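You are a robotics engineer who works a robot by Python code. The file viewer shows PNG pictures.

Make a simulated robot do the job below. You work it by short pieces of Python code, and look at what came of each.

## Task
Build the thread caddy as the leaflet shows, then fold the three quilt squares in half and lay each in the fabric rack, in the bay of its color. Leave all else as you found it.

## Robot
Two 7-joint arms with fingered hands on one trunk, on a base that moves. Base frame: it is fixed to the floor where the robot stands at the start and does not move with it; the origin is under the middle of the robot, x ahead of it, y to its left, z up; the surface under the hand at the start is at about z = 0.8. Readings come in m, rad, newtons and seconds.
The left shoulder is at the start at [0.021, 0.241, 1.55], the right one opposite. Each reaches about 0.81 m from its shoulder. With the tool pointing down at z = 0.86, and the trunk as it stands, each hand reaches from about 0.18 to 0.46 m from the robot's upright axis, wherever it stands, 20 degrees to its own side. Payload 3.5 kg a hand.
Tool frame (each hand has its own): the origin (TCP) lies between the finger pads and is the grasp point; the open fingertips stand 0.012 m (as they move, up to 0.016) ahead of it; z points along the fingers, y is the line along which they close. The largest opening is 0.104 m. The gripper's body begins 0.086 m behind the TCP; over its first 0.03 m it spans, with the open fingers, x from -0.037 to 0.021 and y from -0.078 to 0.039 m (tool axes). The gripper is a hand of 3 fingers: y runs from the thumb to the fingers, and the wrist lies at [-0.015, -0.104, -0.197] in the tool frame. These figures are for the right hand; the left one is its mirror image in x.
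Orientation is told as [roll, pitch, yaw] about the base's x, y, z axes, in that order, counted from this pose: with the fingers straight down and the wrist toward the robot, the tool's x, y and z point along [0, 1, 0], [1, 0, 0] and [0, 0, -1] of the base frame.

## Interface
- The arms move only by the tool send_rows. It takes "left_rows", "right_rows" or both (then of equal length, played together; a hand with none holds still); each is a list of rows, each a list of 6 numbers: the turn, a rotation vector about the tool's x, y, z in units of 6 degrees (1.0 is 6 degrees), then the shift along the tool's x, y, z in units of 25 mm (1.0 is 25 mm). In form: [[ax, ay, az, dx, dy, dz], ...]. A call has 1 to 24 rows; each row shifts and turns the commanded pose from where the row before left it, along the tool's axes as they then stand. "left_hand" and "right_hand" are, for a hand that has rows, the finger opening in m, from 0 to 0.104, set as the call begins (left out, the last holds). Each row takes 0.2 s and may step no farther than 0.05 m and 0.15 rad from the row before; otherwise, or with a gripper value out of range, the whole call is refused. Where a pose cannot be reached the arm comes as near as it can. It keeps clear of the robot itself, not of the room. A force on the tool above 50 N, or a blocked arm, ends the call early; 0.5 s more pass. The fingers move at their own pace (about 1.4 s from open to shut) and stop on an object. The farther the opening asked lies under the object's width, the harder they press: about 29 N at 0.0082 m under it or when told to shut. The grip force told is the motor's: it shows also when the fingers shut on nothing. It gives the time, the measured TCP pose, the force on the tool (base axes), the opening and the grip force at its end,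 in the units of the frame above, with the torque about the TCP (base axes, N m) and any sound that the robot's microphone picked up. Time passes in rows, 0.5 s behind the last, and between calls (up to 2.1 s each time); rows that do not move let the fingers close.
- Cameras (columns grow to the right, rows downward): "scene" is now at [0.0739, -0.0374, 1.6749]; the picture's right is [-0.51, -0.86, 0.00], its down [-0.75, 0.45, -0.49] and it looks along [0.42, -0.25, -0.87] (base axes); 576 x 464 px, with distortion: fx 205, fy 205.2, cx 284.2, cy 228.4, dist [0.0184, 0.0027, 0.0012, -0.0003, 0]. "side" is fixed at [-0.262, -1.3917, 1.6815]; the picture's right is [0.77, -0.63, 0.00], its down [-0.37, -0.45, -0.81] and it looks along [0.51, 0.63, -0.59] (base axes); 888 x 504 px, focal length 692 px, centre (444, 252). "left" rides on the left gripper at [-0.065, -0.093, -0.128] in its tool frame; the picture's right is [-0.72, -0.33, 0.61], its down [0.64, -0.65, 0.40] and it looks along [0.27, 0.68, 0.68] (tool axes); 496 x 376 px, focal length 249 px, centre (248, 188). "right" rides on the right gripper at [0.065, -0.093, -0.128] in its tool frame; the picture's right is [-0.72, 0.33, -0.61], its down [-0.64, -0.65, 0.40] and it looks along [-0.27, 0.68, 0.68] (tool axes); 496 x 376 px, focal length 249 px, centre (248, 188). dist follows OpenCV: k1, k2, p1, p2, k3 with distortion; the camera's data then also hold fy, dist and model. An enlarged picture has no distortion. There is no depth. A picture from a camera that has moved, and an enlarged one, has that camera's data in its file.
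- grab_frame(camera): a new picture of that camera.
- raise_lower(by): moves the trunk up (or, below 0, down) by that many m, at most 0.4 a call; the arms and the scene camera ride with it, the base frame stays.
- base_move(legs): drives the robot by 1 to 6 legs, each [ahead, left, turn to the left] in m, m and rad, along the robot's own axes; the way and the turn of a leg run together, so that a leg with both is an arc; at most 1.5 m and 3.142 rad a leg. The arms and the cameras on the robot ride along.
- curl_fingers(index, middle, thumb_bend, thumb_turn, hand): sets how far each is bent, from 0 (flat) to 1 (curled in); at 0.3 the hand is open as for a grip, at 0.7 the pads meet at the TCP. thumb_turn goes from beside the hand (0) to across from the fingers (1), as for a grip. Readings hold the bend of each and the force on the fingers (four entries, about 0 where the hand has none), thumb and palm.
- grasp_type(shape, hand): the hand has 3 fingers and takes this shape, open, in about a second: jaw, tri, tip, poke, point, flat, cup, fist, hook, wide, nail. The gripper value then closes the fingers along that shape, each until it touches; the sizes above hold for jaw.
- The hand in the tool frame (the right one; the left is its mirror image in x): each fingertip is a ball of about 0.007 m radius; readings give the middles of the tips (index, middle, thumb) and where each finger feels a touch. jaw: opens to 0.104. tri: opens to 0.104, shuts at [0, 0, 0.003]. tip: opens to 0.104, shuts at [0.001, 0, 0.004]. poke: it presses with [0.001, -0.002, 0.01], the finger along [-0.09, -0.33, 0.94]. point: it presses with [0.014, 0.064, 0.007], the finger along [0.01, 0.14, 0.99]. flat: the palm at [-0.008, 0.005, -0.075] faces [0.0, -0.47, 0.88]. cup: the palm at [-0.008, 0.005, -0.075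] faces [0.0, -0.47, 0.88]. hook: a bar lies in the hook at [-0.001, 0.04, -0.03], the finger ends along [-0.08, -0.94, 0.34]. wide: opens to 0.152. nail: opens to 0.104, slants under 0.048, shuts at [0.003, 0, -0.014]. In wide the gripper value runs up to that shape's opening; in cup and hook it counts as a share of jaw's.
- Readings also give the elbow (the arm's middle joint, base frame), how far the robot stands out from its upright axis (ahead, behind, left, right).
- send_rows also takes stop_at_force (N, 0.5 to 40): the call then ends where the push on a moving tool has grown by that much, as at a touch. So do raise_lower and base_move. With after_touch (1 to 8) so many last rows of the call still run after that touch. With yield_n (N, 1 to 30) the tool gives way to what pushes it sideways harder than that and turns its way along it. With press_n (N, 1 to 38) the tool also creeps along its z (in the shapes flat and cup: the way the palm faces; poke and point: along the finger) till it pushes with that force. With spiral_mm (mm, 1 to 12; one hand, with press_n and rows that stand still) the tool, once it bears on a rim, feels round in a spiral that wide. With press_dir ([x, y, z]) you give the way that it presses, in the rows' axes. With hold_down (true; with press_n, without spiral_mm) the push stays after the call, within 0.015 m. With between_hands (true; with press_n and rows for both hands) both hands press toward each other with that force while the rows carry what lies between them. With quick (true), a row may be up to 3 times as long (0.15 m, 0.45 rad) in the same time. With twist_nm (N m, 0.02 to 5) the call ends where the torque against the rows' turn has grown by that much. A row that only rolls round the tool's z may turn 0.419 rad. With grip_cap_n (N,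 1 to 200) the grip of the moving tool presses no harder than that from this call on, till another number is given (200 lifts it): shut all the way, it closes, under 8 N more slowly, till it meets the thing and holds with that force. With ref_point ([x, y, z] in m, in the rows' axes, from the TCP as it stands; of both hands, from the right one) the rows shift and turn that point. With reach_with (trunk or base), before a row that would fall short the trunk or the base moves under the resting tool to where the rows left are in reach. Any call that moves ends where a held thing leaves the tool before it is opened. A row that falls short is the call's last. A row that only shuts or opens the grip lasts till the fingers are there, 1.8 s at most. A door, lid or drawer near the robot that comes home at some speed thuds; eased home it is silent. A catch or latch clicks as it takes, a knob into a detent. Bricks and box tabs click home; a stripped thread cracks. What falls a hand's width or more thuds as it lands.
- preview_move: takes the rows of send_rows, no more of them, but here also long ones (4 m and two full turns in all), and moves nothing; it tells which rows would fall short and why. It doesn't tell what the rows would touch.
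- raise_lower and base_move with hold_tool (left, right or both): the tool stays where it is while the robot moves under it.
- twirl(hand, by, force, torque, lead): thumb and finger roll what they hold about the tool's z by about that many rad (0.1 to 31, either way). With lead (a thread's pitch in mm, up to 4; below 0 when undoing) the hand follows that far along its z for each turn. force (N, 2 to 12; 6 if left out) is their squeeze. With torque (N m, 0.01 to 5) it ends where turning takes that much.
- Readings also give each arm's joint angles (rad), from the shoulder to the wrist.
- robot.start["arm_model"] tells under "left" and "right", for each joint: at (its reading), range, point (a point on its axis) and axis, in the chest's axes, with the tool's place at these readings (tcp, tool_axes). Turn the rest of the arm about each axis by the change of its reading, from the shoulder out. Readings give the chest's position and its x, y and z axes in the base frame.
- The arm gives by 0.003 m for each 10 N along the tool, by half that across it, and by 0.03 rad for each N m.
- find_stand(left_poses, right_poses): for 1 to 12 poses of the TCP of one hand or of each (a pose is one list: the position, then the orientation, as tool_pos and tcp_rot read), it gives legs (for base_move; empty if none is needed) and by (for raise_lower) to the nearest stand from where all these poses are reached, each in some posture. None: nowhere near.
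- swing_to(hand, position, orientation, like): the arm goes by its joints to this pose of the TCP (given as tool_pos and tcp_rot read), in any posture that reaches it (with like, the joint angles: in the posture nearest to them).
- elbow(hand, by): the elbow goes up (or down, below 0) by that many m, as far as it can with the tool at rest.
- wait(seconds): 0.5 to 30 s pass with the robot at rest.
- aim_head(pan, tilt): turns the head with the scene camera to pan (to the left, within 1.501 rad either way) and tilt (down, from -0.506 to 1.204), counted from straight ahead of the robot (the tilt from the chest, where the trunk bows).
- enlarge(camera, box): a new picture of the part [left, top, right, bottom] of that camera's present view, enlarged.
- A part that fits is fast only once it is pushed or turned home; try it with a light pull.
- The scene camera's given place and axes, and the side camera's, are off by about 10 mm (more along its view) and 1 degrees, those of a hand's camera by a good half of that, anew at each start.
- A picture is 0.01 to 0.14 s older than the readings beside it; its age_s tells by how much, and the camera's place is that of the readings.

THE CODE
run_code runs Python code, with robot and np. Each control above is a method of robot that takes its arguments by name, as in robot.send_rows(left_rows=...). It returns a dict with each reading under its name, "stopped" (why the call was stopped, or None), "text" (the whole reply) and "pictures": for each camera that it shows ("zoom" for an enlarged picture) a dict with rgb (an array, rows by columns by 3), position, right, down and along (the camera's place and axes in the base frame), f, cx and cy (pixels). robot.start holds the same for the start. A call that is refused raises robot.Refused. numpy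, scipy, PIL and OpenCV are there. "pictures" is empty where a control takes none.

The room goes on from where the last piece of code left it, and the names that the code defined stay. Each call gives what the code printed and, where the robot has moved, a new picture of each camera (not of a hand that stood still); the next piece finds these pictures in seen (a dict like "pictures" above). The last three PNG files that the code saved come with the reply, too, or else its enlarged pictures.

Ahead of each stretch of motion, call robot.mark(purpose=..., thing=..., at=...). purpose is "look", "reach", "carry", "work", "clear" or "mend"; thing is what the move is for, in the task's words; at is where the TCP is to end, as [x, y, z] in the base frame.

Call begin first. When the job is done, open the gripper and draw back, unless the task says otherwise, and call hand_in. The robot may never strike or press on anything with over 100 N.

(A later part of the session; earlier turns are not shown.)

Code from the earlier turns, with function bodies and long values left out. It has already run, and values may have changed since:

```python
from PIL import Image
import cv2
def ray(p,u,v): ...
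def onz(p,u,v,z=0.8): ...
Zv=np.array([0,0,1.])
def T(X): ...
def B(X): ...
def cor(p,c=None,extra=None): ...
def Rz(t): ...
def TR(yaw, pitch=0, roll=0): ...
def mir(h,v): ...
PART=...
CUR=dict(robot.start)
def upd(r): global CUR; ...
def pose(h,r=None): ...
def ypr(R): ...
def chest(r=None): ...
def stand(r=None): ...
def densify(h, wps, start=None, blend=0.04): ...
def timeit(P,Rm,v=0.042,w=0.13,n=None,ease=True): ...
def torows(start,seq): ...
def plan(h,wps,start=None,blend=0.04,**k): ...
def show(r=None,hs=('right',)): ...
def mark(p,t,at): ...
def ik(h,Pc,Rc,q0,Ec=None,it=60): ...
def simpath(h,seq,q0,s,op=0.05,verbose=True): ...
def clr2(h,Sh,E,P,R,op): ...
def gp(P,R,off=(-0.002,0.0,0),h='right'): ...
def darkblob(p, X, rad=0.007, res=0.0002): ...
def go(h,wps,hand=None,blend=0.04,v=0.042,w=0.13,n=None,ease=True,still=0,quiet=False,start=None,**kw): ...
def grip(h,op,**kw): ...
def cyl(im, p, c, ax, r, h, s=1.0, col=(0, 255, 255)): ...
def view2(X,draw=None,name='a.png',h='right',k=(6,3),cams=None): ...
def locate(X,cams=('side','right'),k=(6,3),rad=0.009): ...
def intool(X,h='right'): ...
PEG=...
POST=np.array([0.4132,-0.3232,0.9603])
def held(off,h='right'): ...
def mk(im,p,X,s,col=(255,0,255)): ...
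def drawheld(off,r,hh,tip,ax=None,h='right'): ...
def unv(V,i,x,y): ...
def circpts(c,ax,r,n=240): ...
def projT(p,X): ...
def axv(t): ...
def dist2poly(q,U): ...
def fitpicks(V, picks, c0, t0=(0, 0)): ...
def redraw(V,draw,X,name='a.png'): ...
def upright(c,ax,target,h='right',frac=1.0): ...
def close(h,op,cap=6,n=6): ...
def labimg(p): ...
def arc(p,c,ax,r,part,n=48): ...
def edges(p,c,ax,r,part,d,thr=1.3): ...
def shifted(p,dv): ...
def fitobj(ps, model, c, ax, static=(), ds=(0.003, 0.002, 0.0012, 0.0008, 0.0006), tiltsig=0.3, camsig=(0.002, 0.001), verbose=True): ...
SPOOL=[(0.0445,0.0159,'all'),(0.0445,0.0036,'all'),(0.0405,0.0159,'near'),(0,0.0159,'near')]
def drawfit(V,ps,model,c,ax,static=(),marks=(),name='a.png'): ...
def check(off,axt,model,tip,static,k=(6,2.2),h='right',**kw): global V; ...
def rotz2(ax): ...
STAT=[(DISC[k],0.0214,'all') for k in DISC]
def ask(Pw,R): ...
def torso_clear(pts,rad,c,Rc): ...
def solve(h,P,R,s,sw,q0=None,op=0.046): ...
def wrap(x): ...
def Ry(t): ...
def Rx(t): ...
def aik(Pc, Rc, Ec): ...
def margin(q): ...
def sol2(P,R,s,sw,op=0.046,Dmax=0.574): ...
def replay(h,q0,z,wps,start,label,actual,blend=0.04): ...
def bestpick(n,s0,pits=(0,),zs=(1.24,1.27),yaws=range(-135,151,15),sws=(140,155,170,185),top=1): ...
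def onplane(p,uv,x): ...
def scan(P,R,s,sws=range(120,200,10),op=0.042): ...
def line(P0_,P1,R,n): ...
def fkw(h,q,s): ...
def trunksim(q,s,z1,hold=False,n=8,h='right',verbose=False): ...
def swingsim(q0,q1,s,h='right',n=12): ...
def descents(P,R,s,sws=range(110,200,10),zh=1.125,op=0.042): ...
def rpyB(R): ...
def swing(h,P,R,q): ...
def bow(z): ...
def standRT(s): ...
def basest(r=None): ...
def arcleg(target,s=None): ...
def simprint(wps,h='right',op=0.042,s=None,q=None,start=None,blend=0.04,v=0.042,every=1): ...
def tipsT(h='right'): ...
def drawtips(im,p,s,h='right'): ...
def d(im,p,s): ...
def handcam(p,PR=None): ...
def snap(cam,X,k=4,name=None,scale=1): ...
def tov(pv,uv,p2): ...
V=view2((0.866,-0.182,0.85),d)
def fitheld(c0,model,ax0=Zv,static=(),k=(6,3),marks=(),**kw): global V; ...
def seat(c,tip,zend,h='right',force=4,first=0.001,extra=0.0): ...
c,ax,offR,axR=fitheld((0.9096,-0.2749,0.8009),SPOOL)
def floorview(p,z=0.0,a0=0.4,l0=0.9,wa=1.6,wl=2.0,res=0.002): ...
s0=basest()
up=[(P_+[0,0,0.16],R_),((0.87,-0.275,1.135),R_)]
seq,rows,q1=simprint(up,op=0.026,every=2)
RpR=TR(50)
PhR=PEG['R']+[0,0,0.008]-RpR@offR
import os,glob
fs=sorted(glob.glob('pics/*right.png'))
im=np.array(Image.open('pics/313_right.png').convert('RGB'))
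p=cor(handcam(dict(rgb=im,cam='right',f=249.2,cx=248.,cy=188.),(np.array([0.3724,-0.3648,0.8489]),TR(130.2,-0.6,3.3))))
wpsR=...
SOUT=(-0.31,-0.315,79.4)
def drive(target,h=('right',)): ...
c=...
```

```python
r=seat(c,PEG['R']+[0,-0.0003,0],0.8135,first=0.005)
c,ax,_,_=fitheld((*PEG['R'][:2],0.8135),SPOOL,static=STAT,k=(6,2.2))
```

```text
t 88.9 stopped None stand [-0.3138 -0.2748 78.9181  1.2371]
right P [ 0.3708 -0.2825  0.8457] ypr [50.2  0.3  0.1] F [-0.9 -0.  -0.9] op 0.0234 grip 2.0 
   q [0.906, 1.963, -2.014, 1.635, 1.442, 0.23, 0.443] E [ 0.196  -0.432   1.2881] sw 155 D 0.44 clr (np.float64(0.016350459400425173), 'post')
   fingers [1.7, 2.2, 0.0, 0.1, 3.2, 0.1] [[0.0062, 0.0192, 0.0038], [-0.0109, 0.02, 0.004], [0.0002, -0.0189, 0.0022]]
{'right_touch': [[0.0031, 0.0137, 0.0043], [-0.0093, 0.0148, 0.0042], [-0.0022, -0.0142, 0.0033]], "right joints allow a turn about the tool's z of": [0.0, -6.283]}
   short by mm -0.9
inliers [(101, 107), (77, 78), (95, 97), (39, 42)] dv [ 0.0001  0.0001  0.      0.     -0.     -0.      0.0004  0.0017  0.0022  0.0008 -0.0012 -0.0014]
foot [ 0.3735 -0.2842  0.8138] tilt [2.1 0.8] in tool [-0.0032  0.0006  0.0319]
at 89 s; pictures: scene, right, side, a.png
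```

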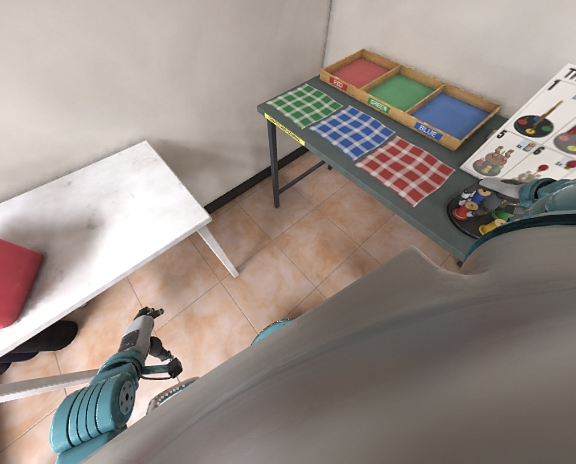

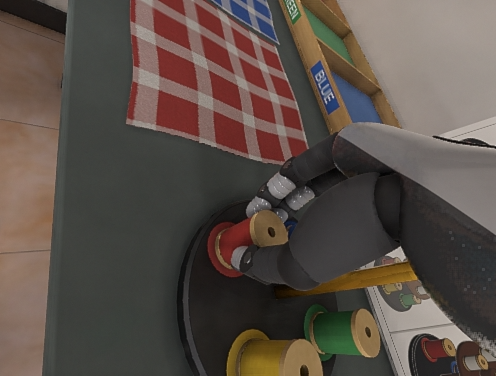

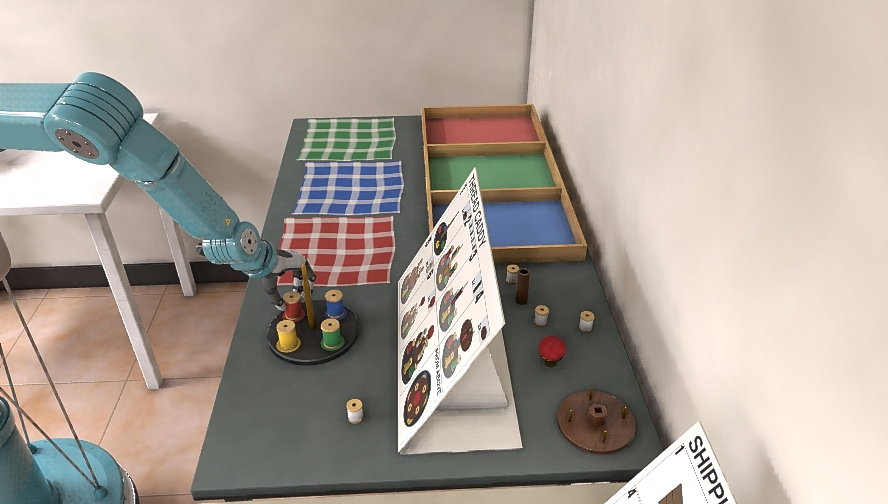

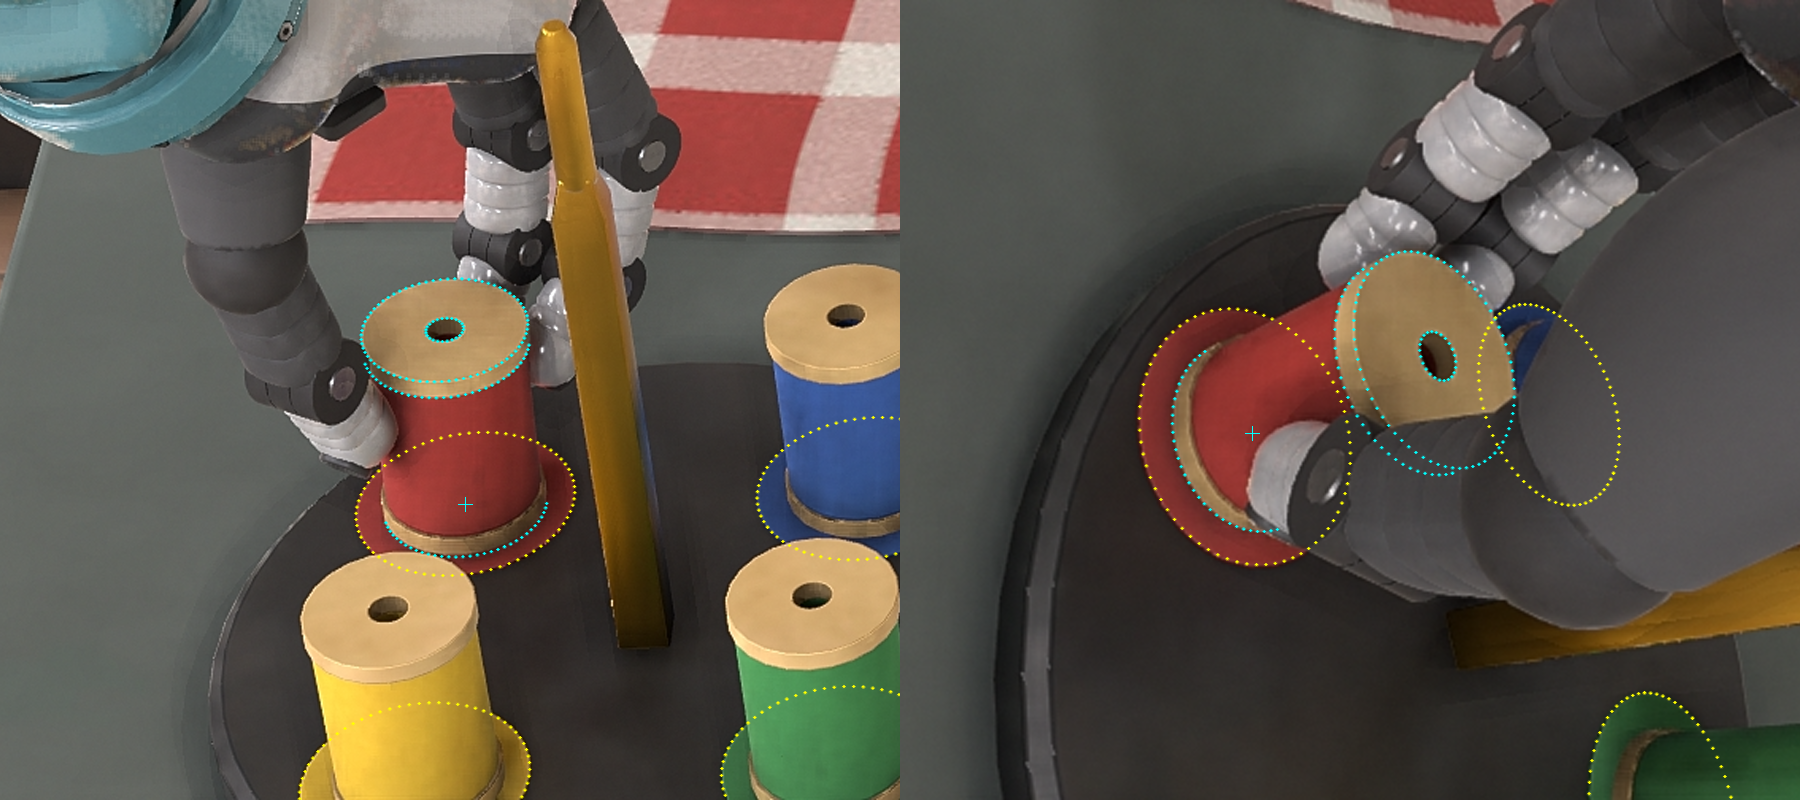

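```python
SLV=[(0.072,0.0120,'all'),(0.072,0.0078,'all'),(0,0.0120,'near')]
p=cor(snap('side',(0.812,-0.2525,0.84),6));c,ax,_=fitobj([p],SLV,np.array([0.812,-0.2525,0.8007]),Zv,tiltsig=1e-4);print(c)
o,d=ray(p,*projT(p,c+Zv*0.072)[0][0]);print(T(onz(p,*projT(p,c+Zv*0.072)[0][0],0.8727)))
PART['sl']=(*T(onz(p,*projT(p,c+Zv*0.072)[0][0],0.8727))[:2],0.867)
def xfer(P,R,s_from,s_to):
    # the same pose relative to the base at another stand
    dR=Rz(np.radians(s_to[2]-s_from[2]));b0=np.array([*s_from[:2],0]);b1=np.array([*s_to[:2],0]);return b1+dR@(np.array(P)-b0),dR@R
SIN=np.array([0.108,-0.335,79.4,basest()[3]])
RS=TR(115);PS=gp(PART['sl'],RS,(-0.002,0.0005,0));P_,R_=pose('right');s0=basest()
Ph,Rh=xfer(PS+[0.01,0,1.125-PS[2]],RS,SIN,s0)
wps=[(P_+[-0.002,0.003,0.06],R_),((0.365,-0.255,1.01),TR(70)),(Ph,Rh)]
seq,rows,q1=simprint(wps,op=0.04,every=2);P1,R1,_=fkw('right',q1,SIN)
dn=[(PS+[0.008,0,0.12],RS),(PS,RS)]
seq,rows,q2=simprint(dn,op=0.036,s=SIN,q=q1,start=(P1,R1),every=2)
up=[(PS+[0.005,0,0.15],RS),((0.835,-0.28,1.165),TR(100))]
seq,rows,q3=simprint(up,op=0.02,s=SIN,q=q2,start=(PS,RS),every=2)
SO=np.array([-0.30,-0.36,79.4,SIN[3]]);P3,R3,_=fkw('right',q3,SO)
simprint([((0.412,-0.323,1.035),TR(90)),((0.412,-0.323,0.89),TR(90))],op=0.02,s=SO,q=q3,start=(P3,R3),every=2);
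```

```text
inliers [(88, 95), (0, 0)] dv [ 0.  0. -0. -0. -0. -0.]
[ 0.8123 -0.2507  0.7991]
[ 0.8119 -0.2527  0.8727]
[ 0.37  -0.282  0.866] [50.  0.  0.] [ 0.84  2.01 -1.94  1.68  1.36  0.21  0.53] e0.000 sw154 0.018 post torso 0.31
[ 0.367 -0.271  0.942] [57.  0.  0.] [ 0.44  2.18 -1.63  1.76  1.05  0.37  0.9 ] e0.000 sw163 0.049 post torso 0.30
[ 0.366 -0.255  1.012] [71.  0.  0.] [ 0.21  2.31 -1.5   1.7   0.82  0.67  1.07] e0.000 sw170 0.071 post torso 0.29
[ 0.375 -0.248  1.051] [86.  0.  0.] [ 0.14  2.32 -1.45  1.53  0.66  0.94  1.1 ] e0.000 sw172 0.095 post torso 0.29
[ 0.383 -0.242  1.088] [100.   0.   0.] [ 0.1   2.29 -1.38  1.31  0.53  1.2   1.09] e0.000 sw172 0.127 post torso 0.30
[ 0.391 -0.236  1.119] [112.   0.   0.] [ 0.06  2.24 -1.3   1.09  0.43  1.44  1.06] e0.000 sw170 0.158 post torso 0.30
[ 0.392 -0.235  1.125] [115.   0.   0.] [ 0.05  2.23 -1.28  1.05  0.41  1.48  1.06] e0.000 sw169 0.163 post torso 0.30
[ 0.82  -0.254  1.105] [115.   0.  -0.] [ 0.04  2.2  -1.28  1.08  0.41  1.44  1.03] e0.000 sw169 0.077 wall torso 0.30
[ 0.819 -0.254  1.028] [115.   0.  -0.] [ 0.03  2.08 -1.27  1.12  0.4   1.29  0.95] e0.000 sw169 0.055 leaf torso 0.31
[ 0.816 -0.254  0.948] [115.   0.   0.] [-0.    1.91 -1.23  1.08  0.38  1.17  0.89] e0.000 sw167 0.045 leaf torso 0.32
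[ 0.811 -0.254  0.879] [115.   0.   0.] [-0.03  1.73 -1.16  0.98  0.32  1.11  0.87] e0.000 sw163 0.060 leaf torso 0.33
[ 0.81  -0.254  0.867] [115.   0.   0.] [-0.03  1.69 -1.15  0.96  0.29  1.1   0.87] e0.000 sw162 0.053 leaf torso 0.33
[ 0.811 -0.254  0.887] [115.   0.   0.] [-0.03  1.75 -1.17  1.01  0.33  1.11  0.86] e0.000 sw164 0.055 leaf torso 0.33
[ 0.814 -0.254  0.965] [115.   0.   0.] [-0.01  1.96 -1.24  1.12  0.41  1.19  0.88] e0.000 sw169 0.047 leaf torso 0.32
[ 0.819 -0.259  1.046] [112.   0.   0.] [ 0.02  2.13 -1.31  1.15  0.46  1.3   0.96] e0.000 sw171 0.062 leaf torso 0.31
[ 0.83  -0.273  1.125] [104.   0.   0.] [ 0.06  2.26 -1.4   1.1   0.53  1.41  1.11] e0.000 sw174 0.085 wall torso 0.30
[ 0.835 -0.28   1.165] [100.   0.   0.] [ 0.07  2.31 -1.43  1.04  0.55  1.47  1.2 ] e0.000 sw175 0.087 wall torso 0.30
[ 0.425 -0.308  1.147] [99.  0. -0.] [ 0.08  2.31 -1.44  1.11  0.56  1.41  1.18] e0.000 sw175 0.175 post torso 0.30
[ 0.417 -0.317  1.077] [93.  0. -0.] [ 0.12  2.27 -1.5   1.29  0.61  1.18  1.09] e0.000 sw175 0.105 post torso 0.30
[ 0.412 -0.323  1.002] [90.  0. -0.] [ 0.17  2.14 -1.54  1.36  0.65  1.02  0.99] e0.000 sw174 0.032 post torso 0.31
[ 0.412 -0.323  0.927] [90.  0.  0.] [ 0.2   1.96 -1.57  1.28  0.68  0.93  0.9 ] e0.000 sw173 0.004 post torso 0.32
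[ 0.412 -0.323  0.89 ] [90.  0.  0.] [ 0.22  1.86 -1.59  1.22  0.71  0.91  0.87] e0.000 sw174 -0.006 post torso 0.32
at 89 s; pictures: 351_zoom.png
```

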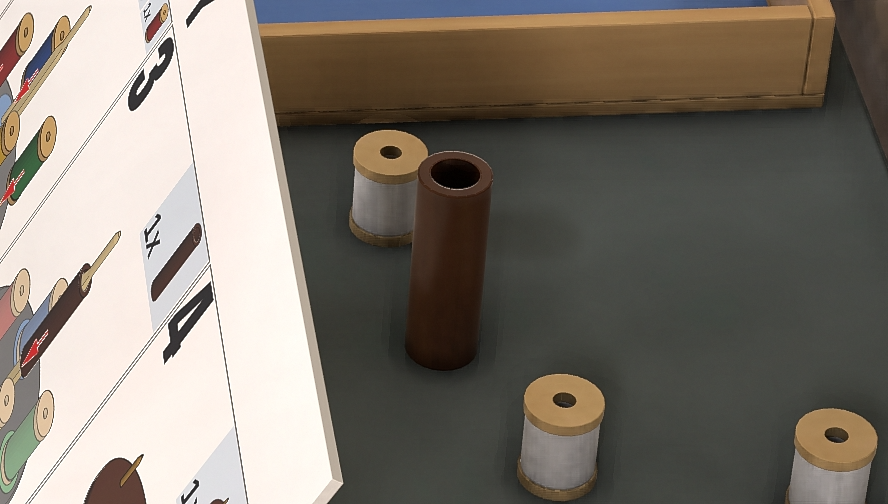

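```python
mark('clear','red spool',P_)
grip('right',0.042)
mark('reach','sleeve',PS)
go('right',wps)
if pose('right')[0][2]>1.115:
    drive(SIN[:3])
    dn=[(PS+[0.008,0,0.12],RS),(PS+[0,0,0.028],RS)]
    seq,rows,q2=simprint(dn+[(PS,RS)],op=0.036,every=3)
```

```text
t 90.3 stopped None stand [-0.3138 -0.2747 78.9181  1.2371]
right P [ 0.3708 -0.2827  0.8459] ypr [50.   0.3  0.1] F [-0.5  0.1 -0.1] op 0.0402 grip 0.1 
   q [0.906, 1.963, -2.014, 1.635, 1.442, 0.229, 0.443] E [ 0.196  -0.432   1.2881] sw 155 D 0.44 clr (np.float64(0.0162483437329947), 'post')
   fingers [0.1, 0.1, 0.0, 0.0, 0.0, 0.1] [[0.0065, 0.0279, 0.0041], [-0.0104, 0.0277, 0.0038], [-0.0002, -0.0284, 0.0032]]
{'left_mean force': [0.18, -0.04, 0.0], 'right_mean force': [0.18, -0.17, -0.02], "right joints allow a turn about the tool's z of": [0.0, -6.283]}
t 93.1 stopped None stand [-0.3138 -0.2747 78.9181  1.2371]
right P [ 0.3913 -0.2366  1.1261] ypr [114.4   0.3  -0.1] F [-1.3 -0.8  0.2] op 0.0403 grip 0.0 
   q [0.054, 2.243, -1.285, 1.068, 0.408, 1.473, 1.054] E [ 0.1735 -0.3329  1.401 ] sw 170 D 0.529 clr (np.float64(0.1639399056725137), 'post')
   fingers [0.0, 0.0, 0.1, 0.0, 0.0, 0.1] [[0.0065, 0.0279, 0.0041], [-0.0104, 0.0277, 0.0038], [-0.0002, -0.0284, 0.0032]]
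{"right joints allow a turn about the tool's z of": [1.047, -0.698]}
   miss mm [-0.9 -1.2  1.1]
t 95.8 stopped None stand [ 0.1171 -0.3033 78.9139  1.2378]
right P [ 0.8226 -0.2634  1.1268] ypr [114.3  -0.1  -0.2] F [-0.1  0.2  0. ] op 0.0403 grip 0.0 
   q [0.056, 2.238, -1.285, 1.065, 0.412, 1.477, 1.056] E [ 0.6122 -0.3631  1.4011] sw 170 D 0.53 clr (np.float64(0.07617259878083919), 'wall')
   fingers [0.0, 0.0, 0.1, 0.0, 0.0, 0.1] [[0.0065, 0.0279, 0.0041], [-0.0104, 0.0277, 0.0038], [-0.0002, -0.0284, 0.0032]]
   base [ 0.1102 -0.3388 78.9139  1.2378]
[ 0.822 -0.262  1.107] [114.  -0.  -0.] [ 0.05  2.21 -1.28  1.09  0.41  1.43  1.03] e0.000 sw169 0.077 wall torso 0.30
[ 0.818 -0.254  0.989] [115.  -0.  -0.] [-0.01  2.   -1.22  1.13  0.39  1.21  0.93] e0.000 sw167 0.057 leaf torso 0.31
[ 0.81  -0.254  0.879] [115.   0.   0.] [-0.06  1.73 -1.11  1.01  0.3   1.08  0.88] e0.000 sw162 0.059 leaf torso 0.33
[ 0.81  -0.254  0.867] [115.   0.   0.] [-0.06  1.69 -1.08  0.98  0.27  1.08  0.89] e0.000 sw160 0.054 leaf torso 0.33
at 96 s; pictures: scene, right, left, side
```

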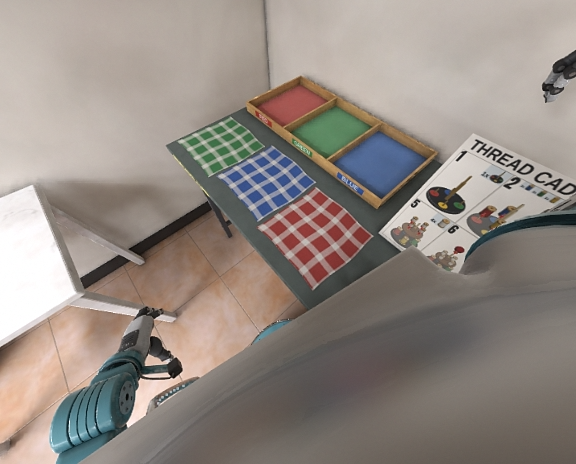

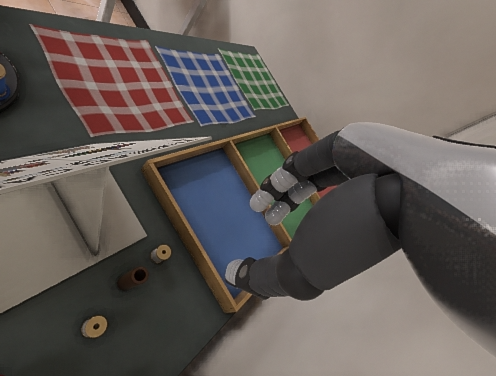

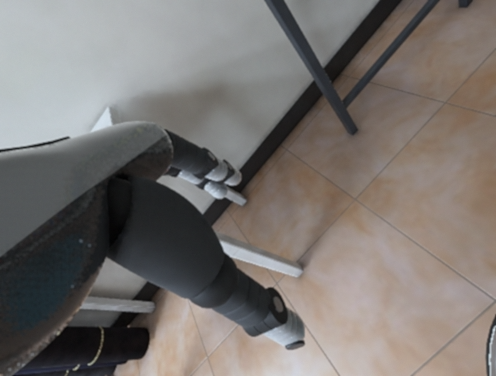

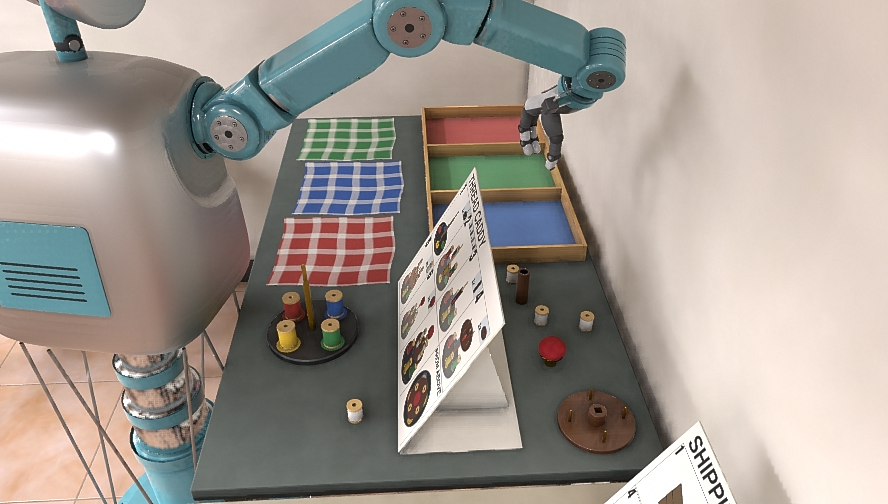

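```python
go('right',dn,v=0.035,hand=0.036)
def locatef(c0,model,k=(6,3),name='a.png'):
    # upright part on the table, by the hand camera alone and by the side camera alone; returns top centres
    global V
    V=view2(np.array(c0)+[0,0,model[0][0]*0.7],k=k);out=[];ps=[]
    for v in V:
        c,ax,p=fitobj([v[0]],model[:2],np.array(c0,float),Zv,tiltsig=1e-4,camsig=(1e-5,1e-5),verbose=False)
        top=c+Zv*model[0][0];X=T(onz(v[0],*projT(v[0],top)[0][0],c0[2]+model[0][0]));out.append(X);ps+=p;print(v[0]['cam'],X,'in tool',intool(X))
    drawfit(V,ps,model,out[1]-Zv*model[0][0],Zv,name=name);return out
o=locatef((*PART['sl'][:2],0.8007),SLV)
```

```text
t 98.1 stopped None stand [ 0.1188 -0.3025 78.9181  1.2363]
right P [ 0.8109 -0.2527  0.8943] ypr [114.8  -0.2  -0.1] F [ 0.1 -0.  -0.2] op 0.0373 grip 0.1 
   q [-0.002, 1.778, -1.171, 1.052, 0.312, 1.086, 0.881] E [ 0.6547 -0.3717  1.268 ] sw 163 D 0.53 clr (np.float64(0.05195285562423063), 'leaf')
   fingers [0.1, 0.1, 0.0, 0.0, 0.0, 0.1] [[0.0066, 0.0248, 0.004], [-0.0115, 0.0256, 0.004], [0.0, -0.0253, 0.003]]
{"right joints allow a turn about the tool's z of": [1.047, -6.283]}
   miss mm [ 0.6  1.3 -0.7]
Traceback (most recent call last):
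  File "code71", line 6, in locatef
    V=view2(np.array(c0)+[0,0,model[0][0]*0.7],k=k);out=[];ps=[]
  File "code22", line 26, in view2
    p=cor(snap(cam,X,kk));s=800/p['rgb'].shape[0];im=big(p,s)
          ~~~~^^^^^^^^^^
  File "code53", line 11, in snap
    def snap(cam,X,k=4,name=None,scale=1): return handcam(_snap(cam,X,k,name,scale))
                                                  ~~~~~~~^^^^^^^^^^^^^^^^^^^^^^^^^^^
  File "code53", line 7, in handcam
    p.update(position=B(P+R@(m*[0.065,-0.093,-0.128])),along=B(R@(m*al)),down=B(R@(m*dn)),right=B(R@(m*rt))*(-1 if h=='left' else 1));return p
                                                                                   ~^~~
ValueError: setting an array element with a sequence. The requested array has an inhomogeneous shape after 3 dimensions. The detected shape was (2, 2, 3) + inhomogeneous part.
at 98 s; pictures: scene, right, side, 358_zoom.png, 360_zoom.png
```

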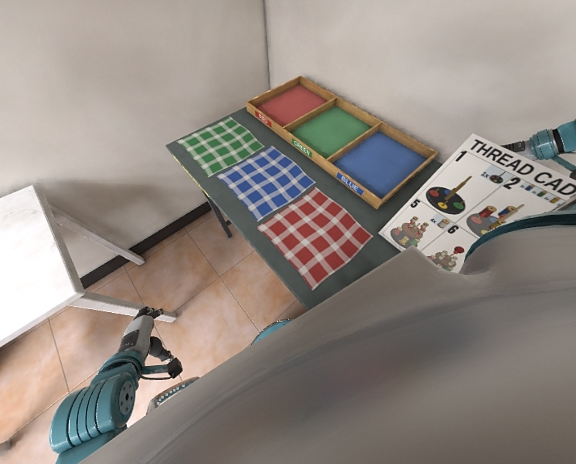

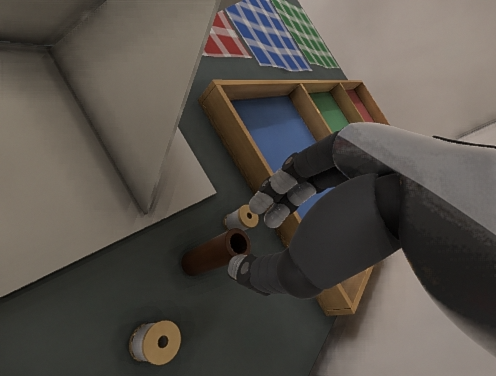

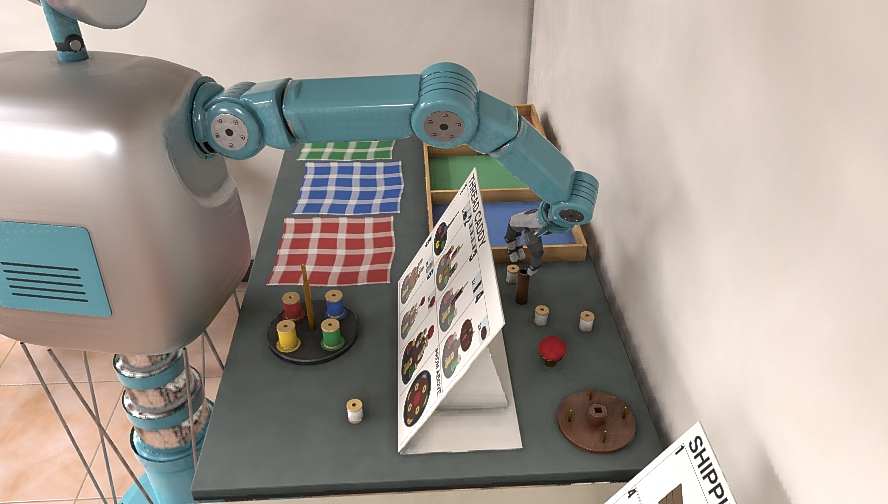

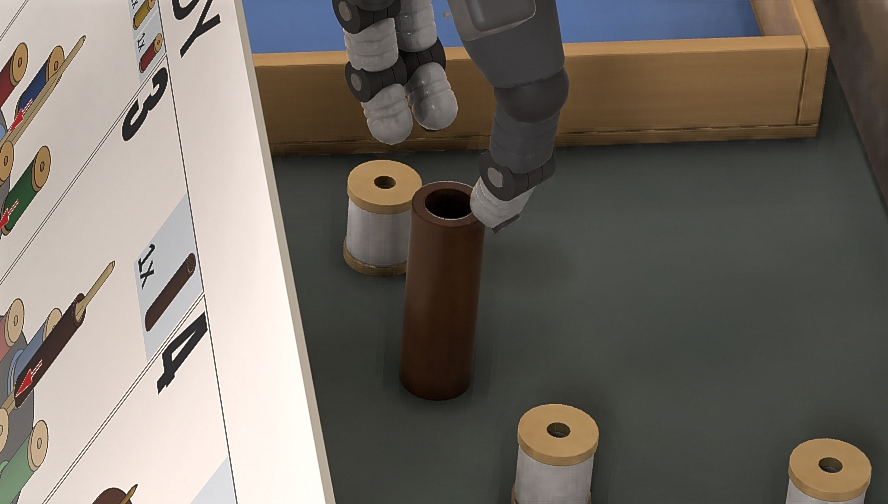

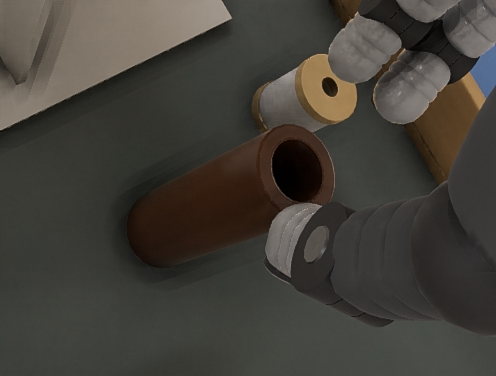

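```python
_al=np.array([-0.2685,0.6832,0.6791]);_al/=np.linalg.norm(_al);_rt=np.array([-0.718,0.328,-0.614]);_rt-=_al*(_rt@_al);_rt/=np.linalg.norm(_rt);_dn=np.cross(_al,_rt)
def handcam(p,PR=None):
    h=p['cam']
    if h not in('left','right'): return p
    P,R=PR or pose(h);m=np.array([-1,1,1]) if h=='left' else np.ones(3)
    p.update(position=B(P+R@(m*[0.065,-0.093,-0.128])),along=B(R@(m*_al)),down=B(R@(m*_dn)),right=B(R@(m*_rt))*(-1 if h=='left' else 1));return p
o=locatef((*PART['sl'][:2],0.8007),SLV)
```

```text
side [ 0.8119 -0.2527  0.8727] in tool [-0.0008 -0.0005  0.0216]
right [ 0.8121 -0.2523  0.8727] in tool [-0.0012 -0.0002  0.0216]
at 98 s; pictures: a.png
```

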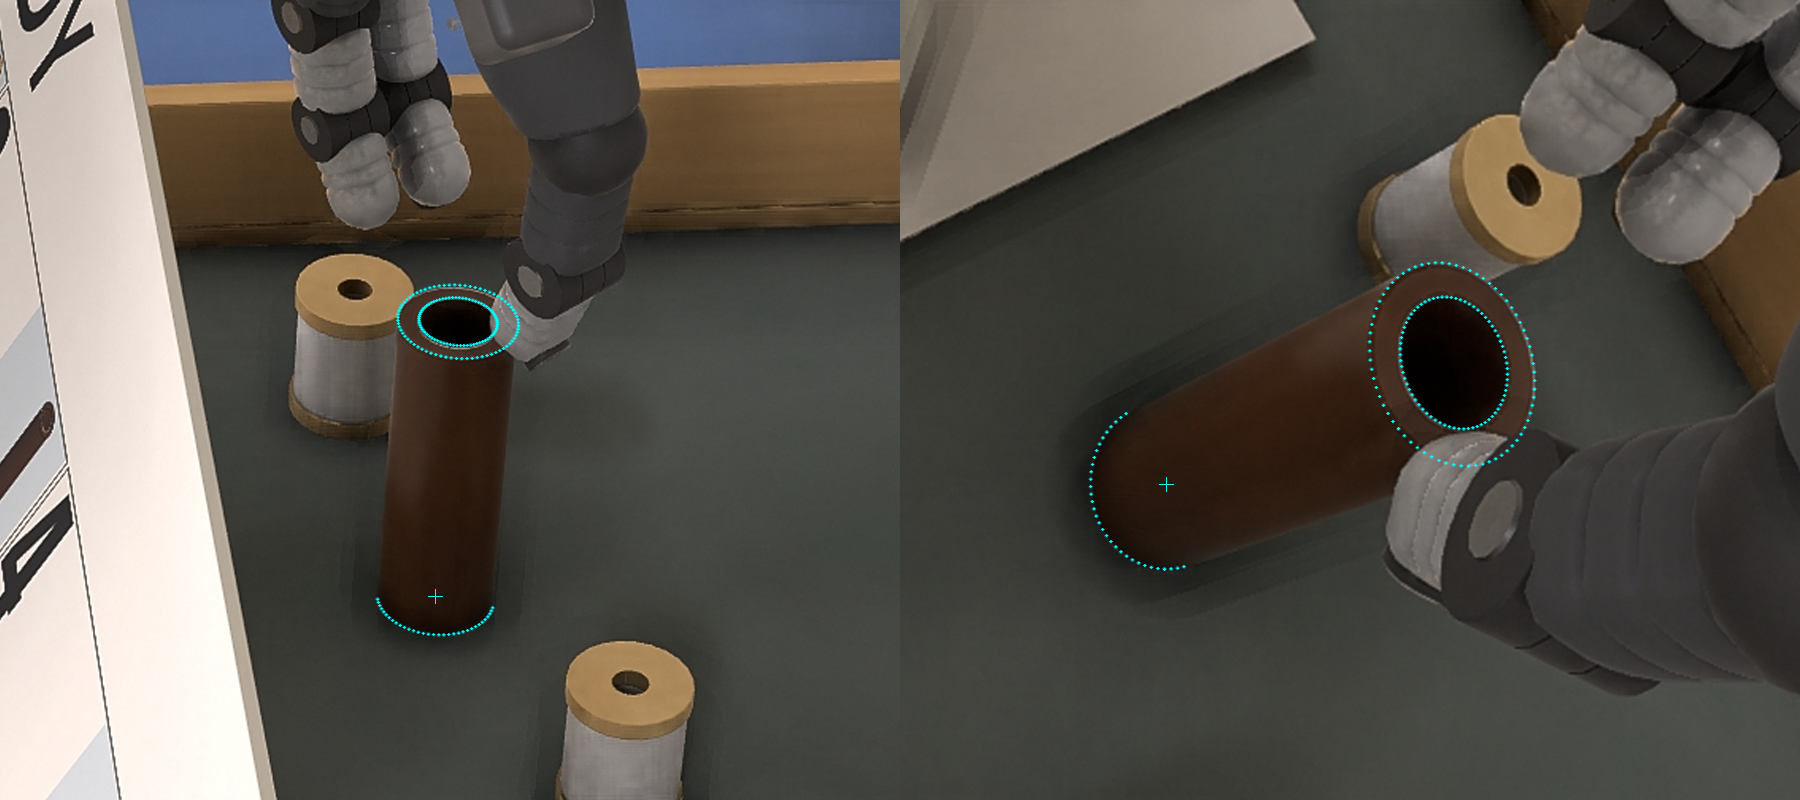

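```python
Xs=np.array([0.812,-0.2525,0.866]);PS=gp(Xs,RS,(-0.0017,0.0003,0))
go('right',[(PS,RS)],v=0.014)
e=intool(Xs);print('in tool',e)
if abs(e[0]+0.002)<0.0022 and abs(e[1])<0.003: close('right',0.016,cap=5.5,n=7)
c,ax,offS,axS=fitheld((0.812,-0.2525,0.8007),SLV,k=(6,2.6))
```

```text
t 99.5 stopped None stand [ 0.1188 -0.3025 78.9139  1.2362]
right P [ 0.8103 -0.2566  0.8657] ypr [115.2   0.3   0.3] F [ 0.1  0.2 -0.2] op 0.0373 grip 0.0 
   q [-0.009, 1.693, -1.129, 0.984, 0.25, 1.072, 0.892] E [ 0.6589 -0.3773  1.2454] sw 159 D 0.538 clr (np.float64(0.05424739550625494), 'leaf')
   fingers [0.1, 0.0, 0.0, 0.0, 0.0, 0.0] [[0.0066, 0.0248, 0.004], [-0.0115, 0.0256, 0.004], [0.0, -0.0253, 0.003]]
{"right joints allow a turn about the tool's z of": [1.047, -0.698]}
   miss mm [-0.3 -3.1 -0.3]
in tool [-0.0033  0.003  -0.0003]
inliers [(91, 97), (0, 0), (98, 103), (0, 0)] dv [-0.0001  0.      0.      0.      0.     -0.      0.0012  0.0017 -0.0002  0.001  -0.0006  0.0013]
foot [ 0.812  -0.2525  0.8003] tilt [0.  0.1] in tool [-0.0036  0.0033  0.0653]
at 99 s; pictures: scene, right, side, a.png
```

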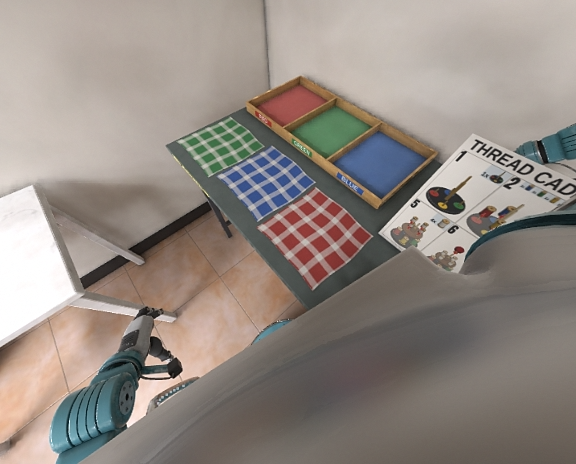

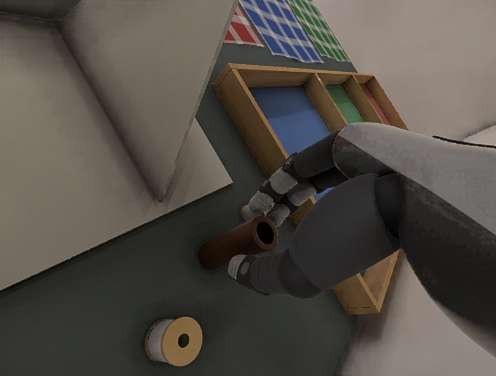

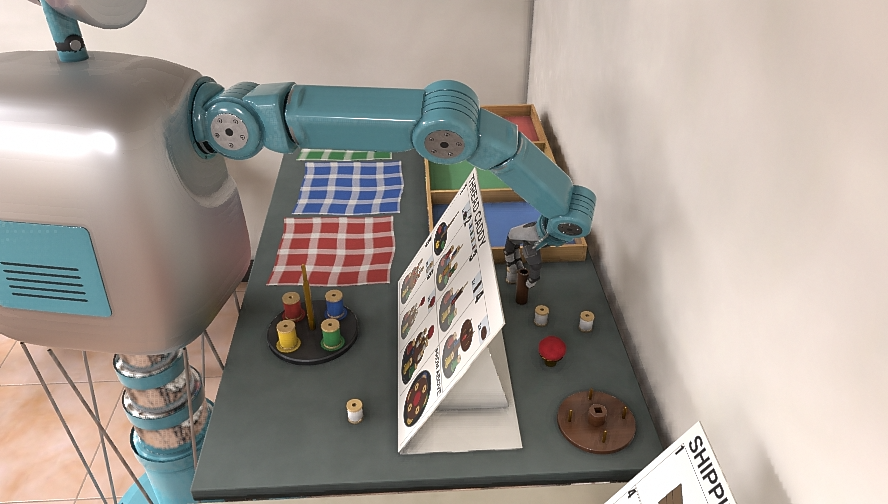

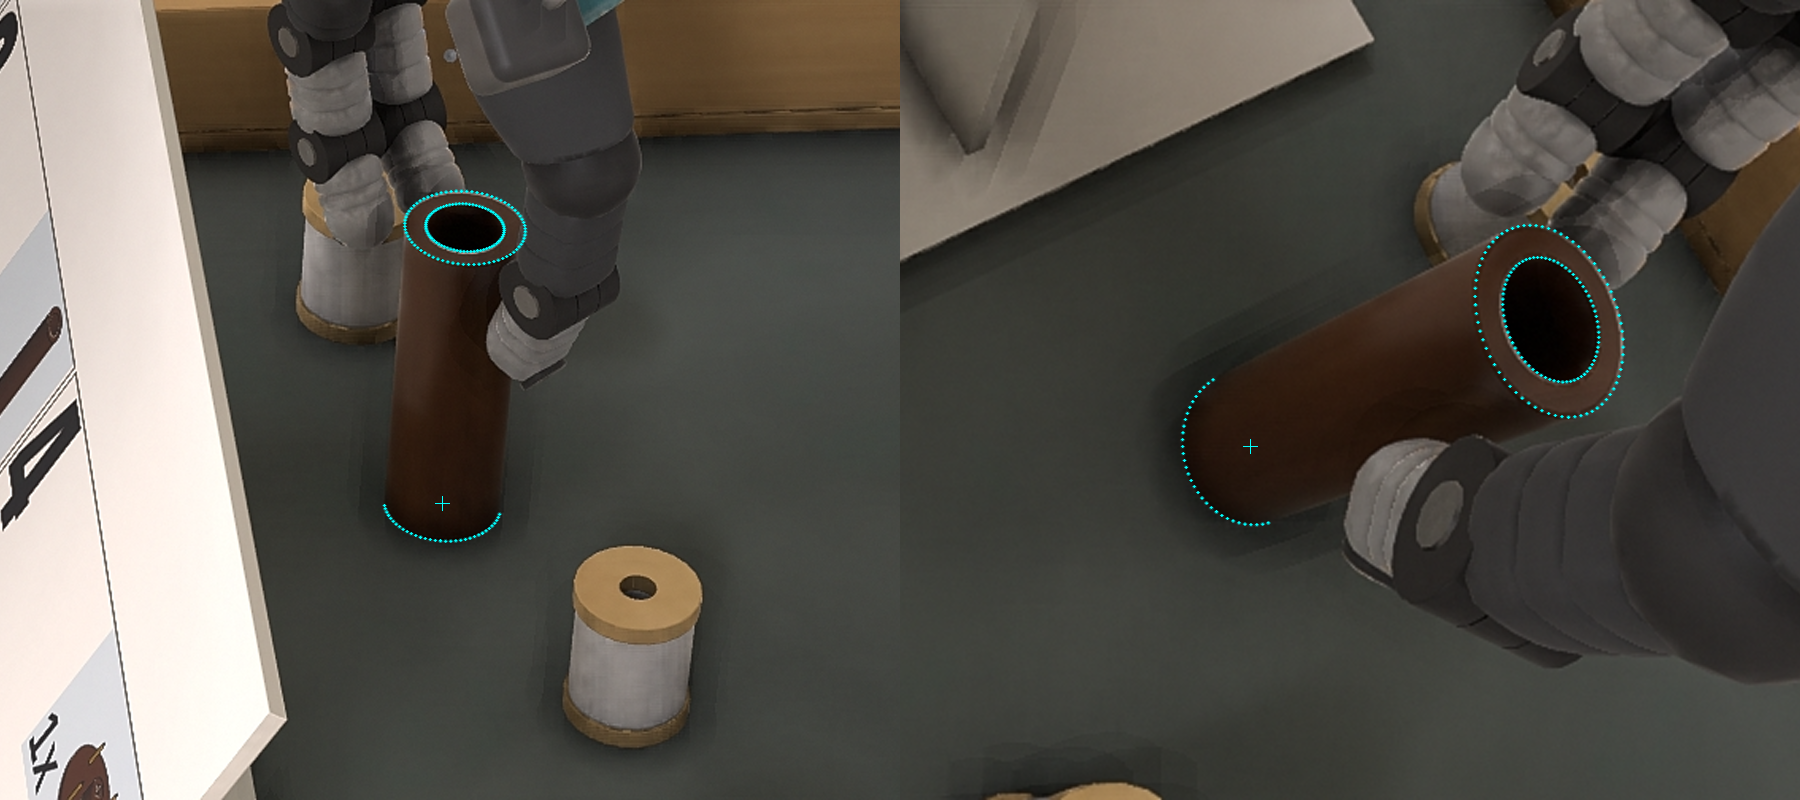

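```python
def closeat(X,op,cap=5.5,n=7,off=(-0.002,0.0003,0),h='right',gain=0.9):
    P,R=pose(h);e=intool(X,h)-mir(h,off);e[2]=0
    rows=[[0,0,0,*[float(v) for v in e*gain/0.025]]]+[[0.]*6]*n
    r=upd(robot.send_rows(**{h+'_rows':rows,h+'_hand':op},grip_cap_n=cap));show(r,(h,));print('   in tool',intool(X,h));return r
closeat(Xs,0.016)
c,ax,offS,axS=fitheld((0.812,-0.2525,0.8004),SLV,k=(6,2.6))
```

```text
t 101.1 stopped None stand [ 0.1188 -0.3025 78.9139  1.2362]
right P [ 0.8109 -0.2521  0.8655] ypr [115.2   0.2   0.3] F [0.2 0.  0.7] op 0.0186 grip 5.5 
   q [-0.005, 1.691, -1.121, 0.986, 0.239, 1.068, 0.901] E [ 0.6568 -0.3739  1.2403] sw 159 D 0.539 clr (np.float64(0.052363955143998865), 'leaf')
   fingers [4.3, 0.0, 0.1, 0.0, 4.7, 0.1] [[0.0057, 0.0154, 0.0036], [-0.0107, 0.0162, 0.0034], [0.0001, -0.0171, 0.0026]]
{'left_mean force': [0.12, -0.13, 0.1], 'right_mean force': [-0.2, -0.19, 0.32], 'right_touch': [[0.0052, 0.0108, 0.0041], None, [0.0013, -0.0108, 0.0033]], "right joints allow a turn about the tool's z of": [1.047, -0.698]}
   in tool [-0.0009 -0.0008 -0.0005]
inliers [(62, 71), (0, 0), (78, 88), (0, 0)] dv [-0.      0.      0.      0.      0.     -0.      0.0011  0.0015 -0.0004  0.0002 -0.0006  0.0011]
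foot [ 0.8116 -0.2521  0.7998] tilt [-0.6  3.1] in tool [-0.001  -0.0001  0.0657]
at 101 s; pictures: scene, right, side, a.png
```

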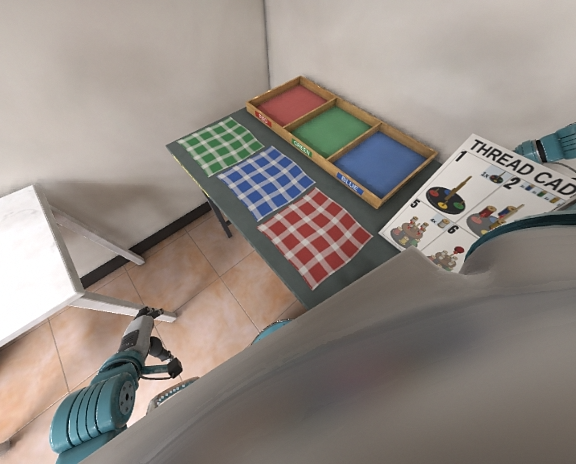

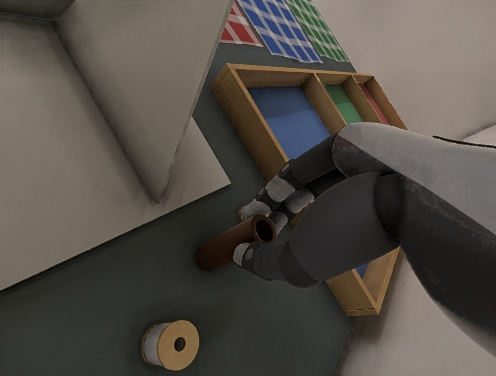

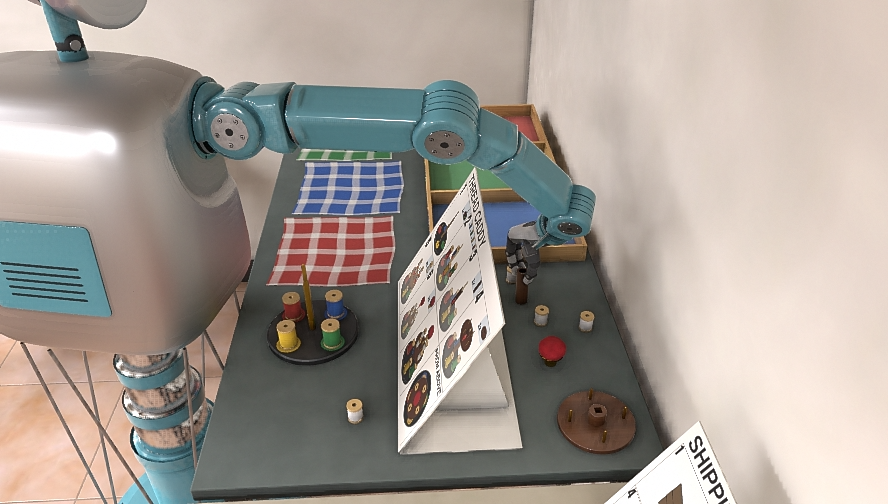

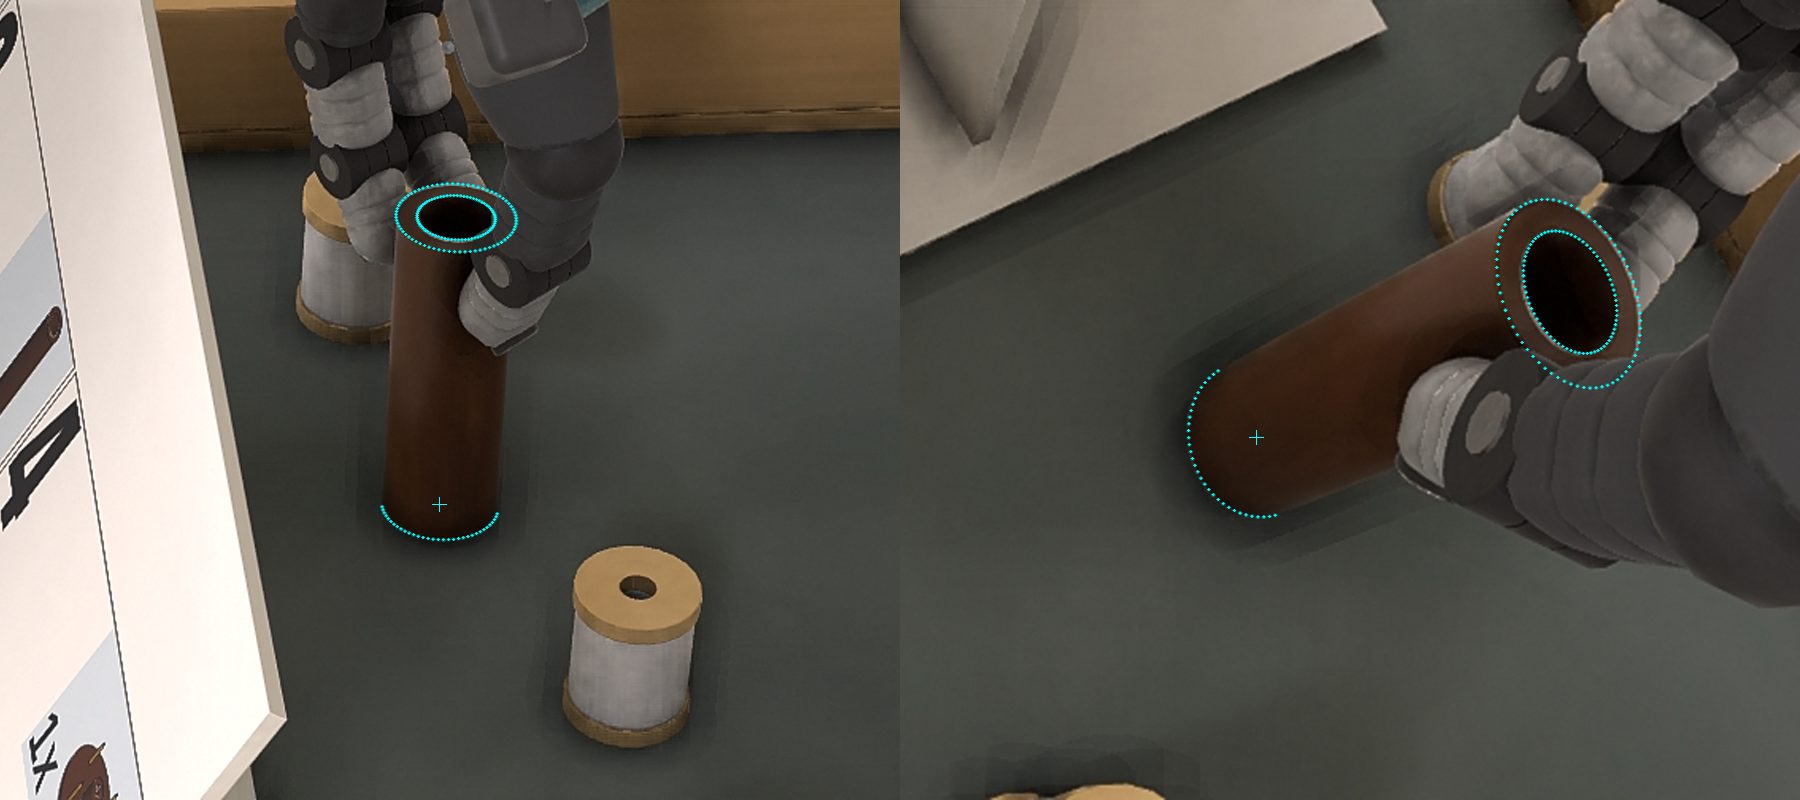

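```python
P_,R_=pose('right')
mark('carry','sleeve',(0.412,-0.323,0.889))
go('right',[(P_+[0.005,0,0.15],R_),((0.838,-0.285,1.165),TR(100))])
if pose('right')[0][2]>1.155 and CUR['right_finger forces'][4]>0.5:
    drive((-0.30,-0.36,79.2))
    RpS=TR(85);PhS=POST+[0,0,0.010]-RpS@offS
    go('right',[(PhS+[0,0,0.04],RpS),(PhS,RpS)],v=0.03)
    TOPS=[((*PEG[k][:2],0.858),0.0159,'all') for k in PEG]
    V=view2(POST+[0,0,0.03],drawheld(offS,0.012,0.072,[POST],axS),k=(6,2.2))
```

```text
t 103.4 stopped None stand [ 0.1188 -0.3027 78.9181  1.2362]
right P [ 0.8352 -0.287   1.1655] ypr [100.1  -0.4  -0.1] F [0.7 0.1 0.3] op 0.0186 grip 5.7 
   q [0.122, 2.323, -1.407, 1.075, 0.496, 1.447, 1.215] E [ 0.5949 -0.3728  1.4202] sw 173 D 0.529 clr (np.float64(0.08684698447781251), 'wall')
   fingers [4.3, 0.0, 0.1, 0.0, 4.4, 0.0] [[0.0057, 0.0154, 0.0036], [-0.0107, 0.0162, 0.0034], [0.0001, -0.0171, 0.0026]]
{'right_touch': [[0.0055, 0.0104, 0.0049], None, [0.0007, -0.0111, 0.0033]], "right joints allow a turn about the tool's z of": [0.698, -0.524]}
   miss mm [-2.8 -2.   0.5]
t 106.2 stopped None stand [-0.2995 -0.3218 79.0933  1.2382]
right P [ 0.4157 -0.3025  1.1644] ypr [100.2  -0.4  -0.1] F [ 0.2 -0.7  0.2] op 0.0197 grip 5.7 
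   q [0.122, 2.323, -1.405, 1.075, 0.496, 1.447, 1.215] E [ 0.1784 -0.3884  1.4191] sw 173 D 0.527 clr (np.float64(0.19228337119962158), 'post')
   fingers [4.1, 0.4, 0.0, 0.0, 4.4, 0.1] [[0.0057, 0.0154, 0.0036], [-0.0121, 0.0144, 0.0032], [-0.0008, -0.0171, 0.002]]
{'right_touch': [[0.0051, 0.011, 0.0039], [-0.0063, 0.0102, 0.0028], [0.0003, -0.0107, 0.003]]}
   base [-0.3064 -0.3574 79.0933  1.2382]
t 107.8 stopped None stand [-0.2994 -0.3219 79.0933  1.2382]
right P [ 0.411  -0.3243  1.0367] ypr [84.9 -0.3  0.1] F [ 0.2 -0.6 -0.1] op 0.0187 grip 5.5 
   q [0.227, 2.224, -1.539, 1.379, 0.606, 0.998, 1.117] E [ 0.1884 -0.4134  1.3931] sw 172 D 0.484 clr (np.float64(0.06552591555005013), 'post')
   fingers [4.1, 0.3, 0.0, 0.1, 4.3, 0.1] [[0.0057, 0.0154, 0.0036], [-0.0121, 0.0144, 0.0032], [-0.0002, -0.017, 0.0031]]
{'right_touch': [[0.0055, 0.011, 0.0042], None, [0.0003, -0.0114, 0.0027]], "right joints allow a turn about the tool's z of": [4.189, -6.283]}
   miss mm [-1.1 -1.3  0.7]
at 108 s; pictures: scene, right, left, side, a.png
```

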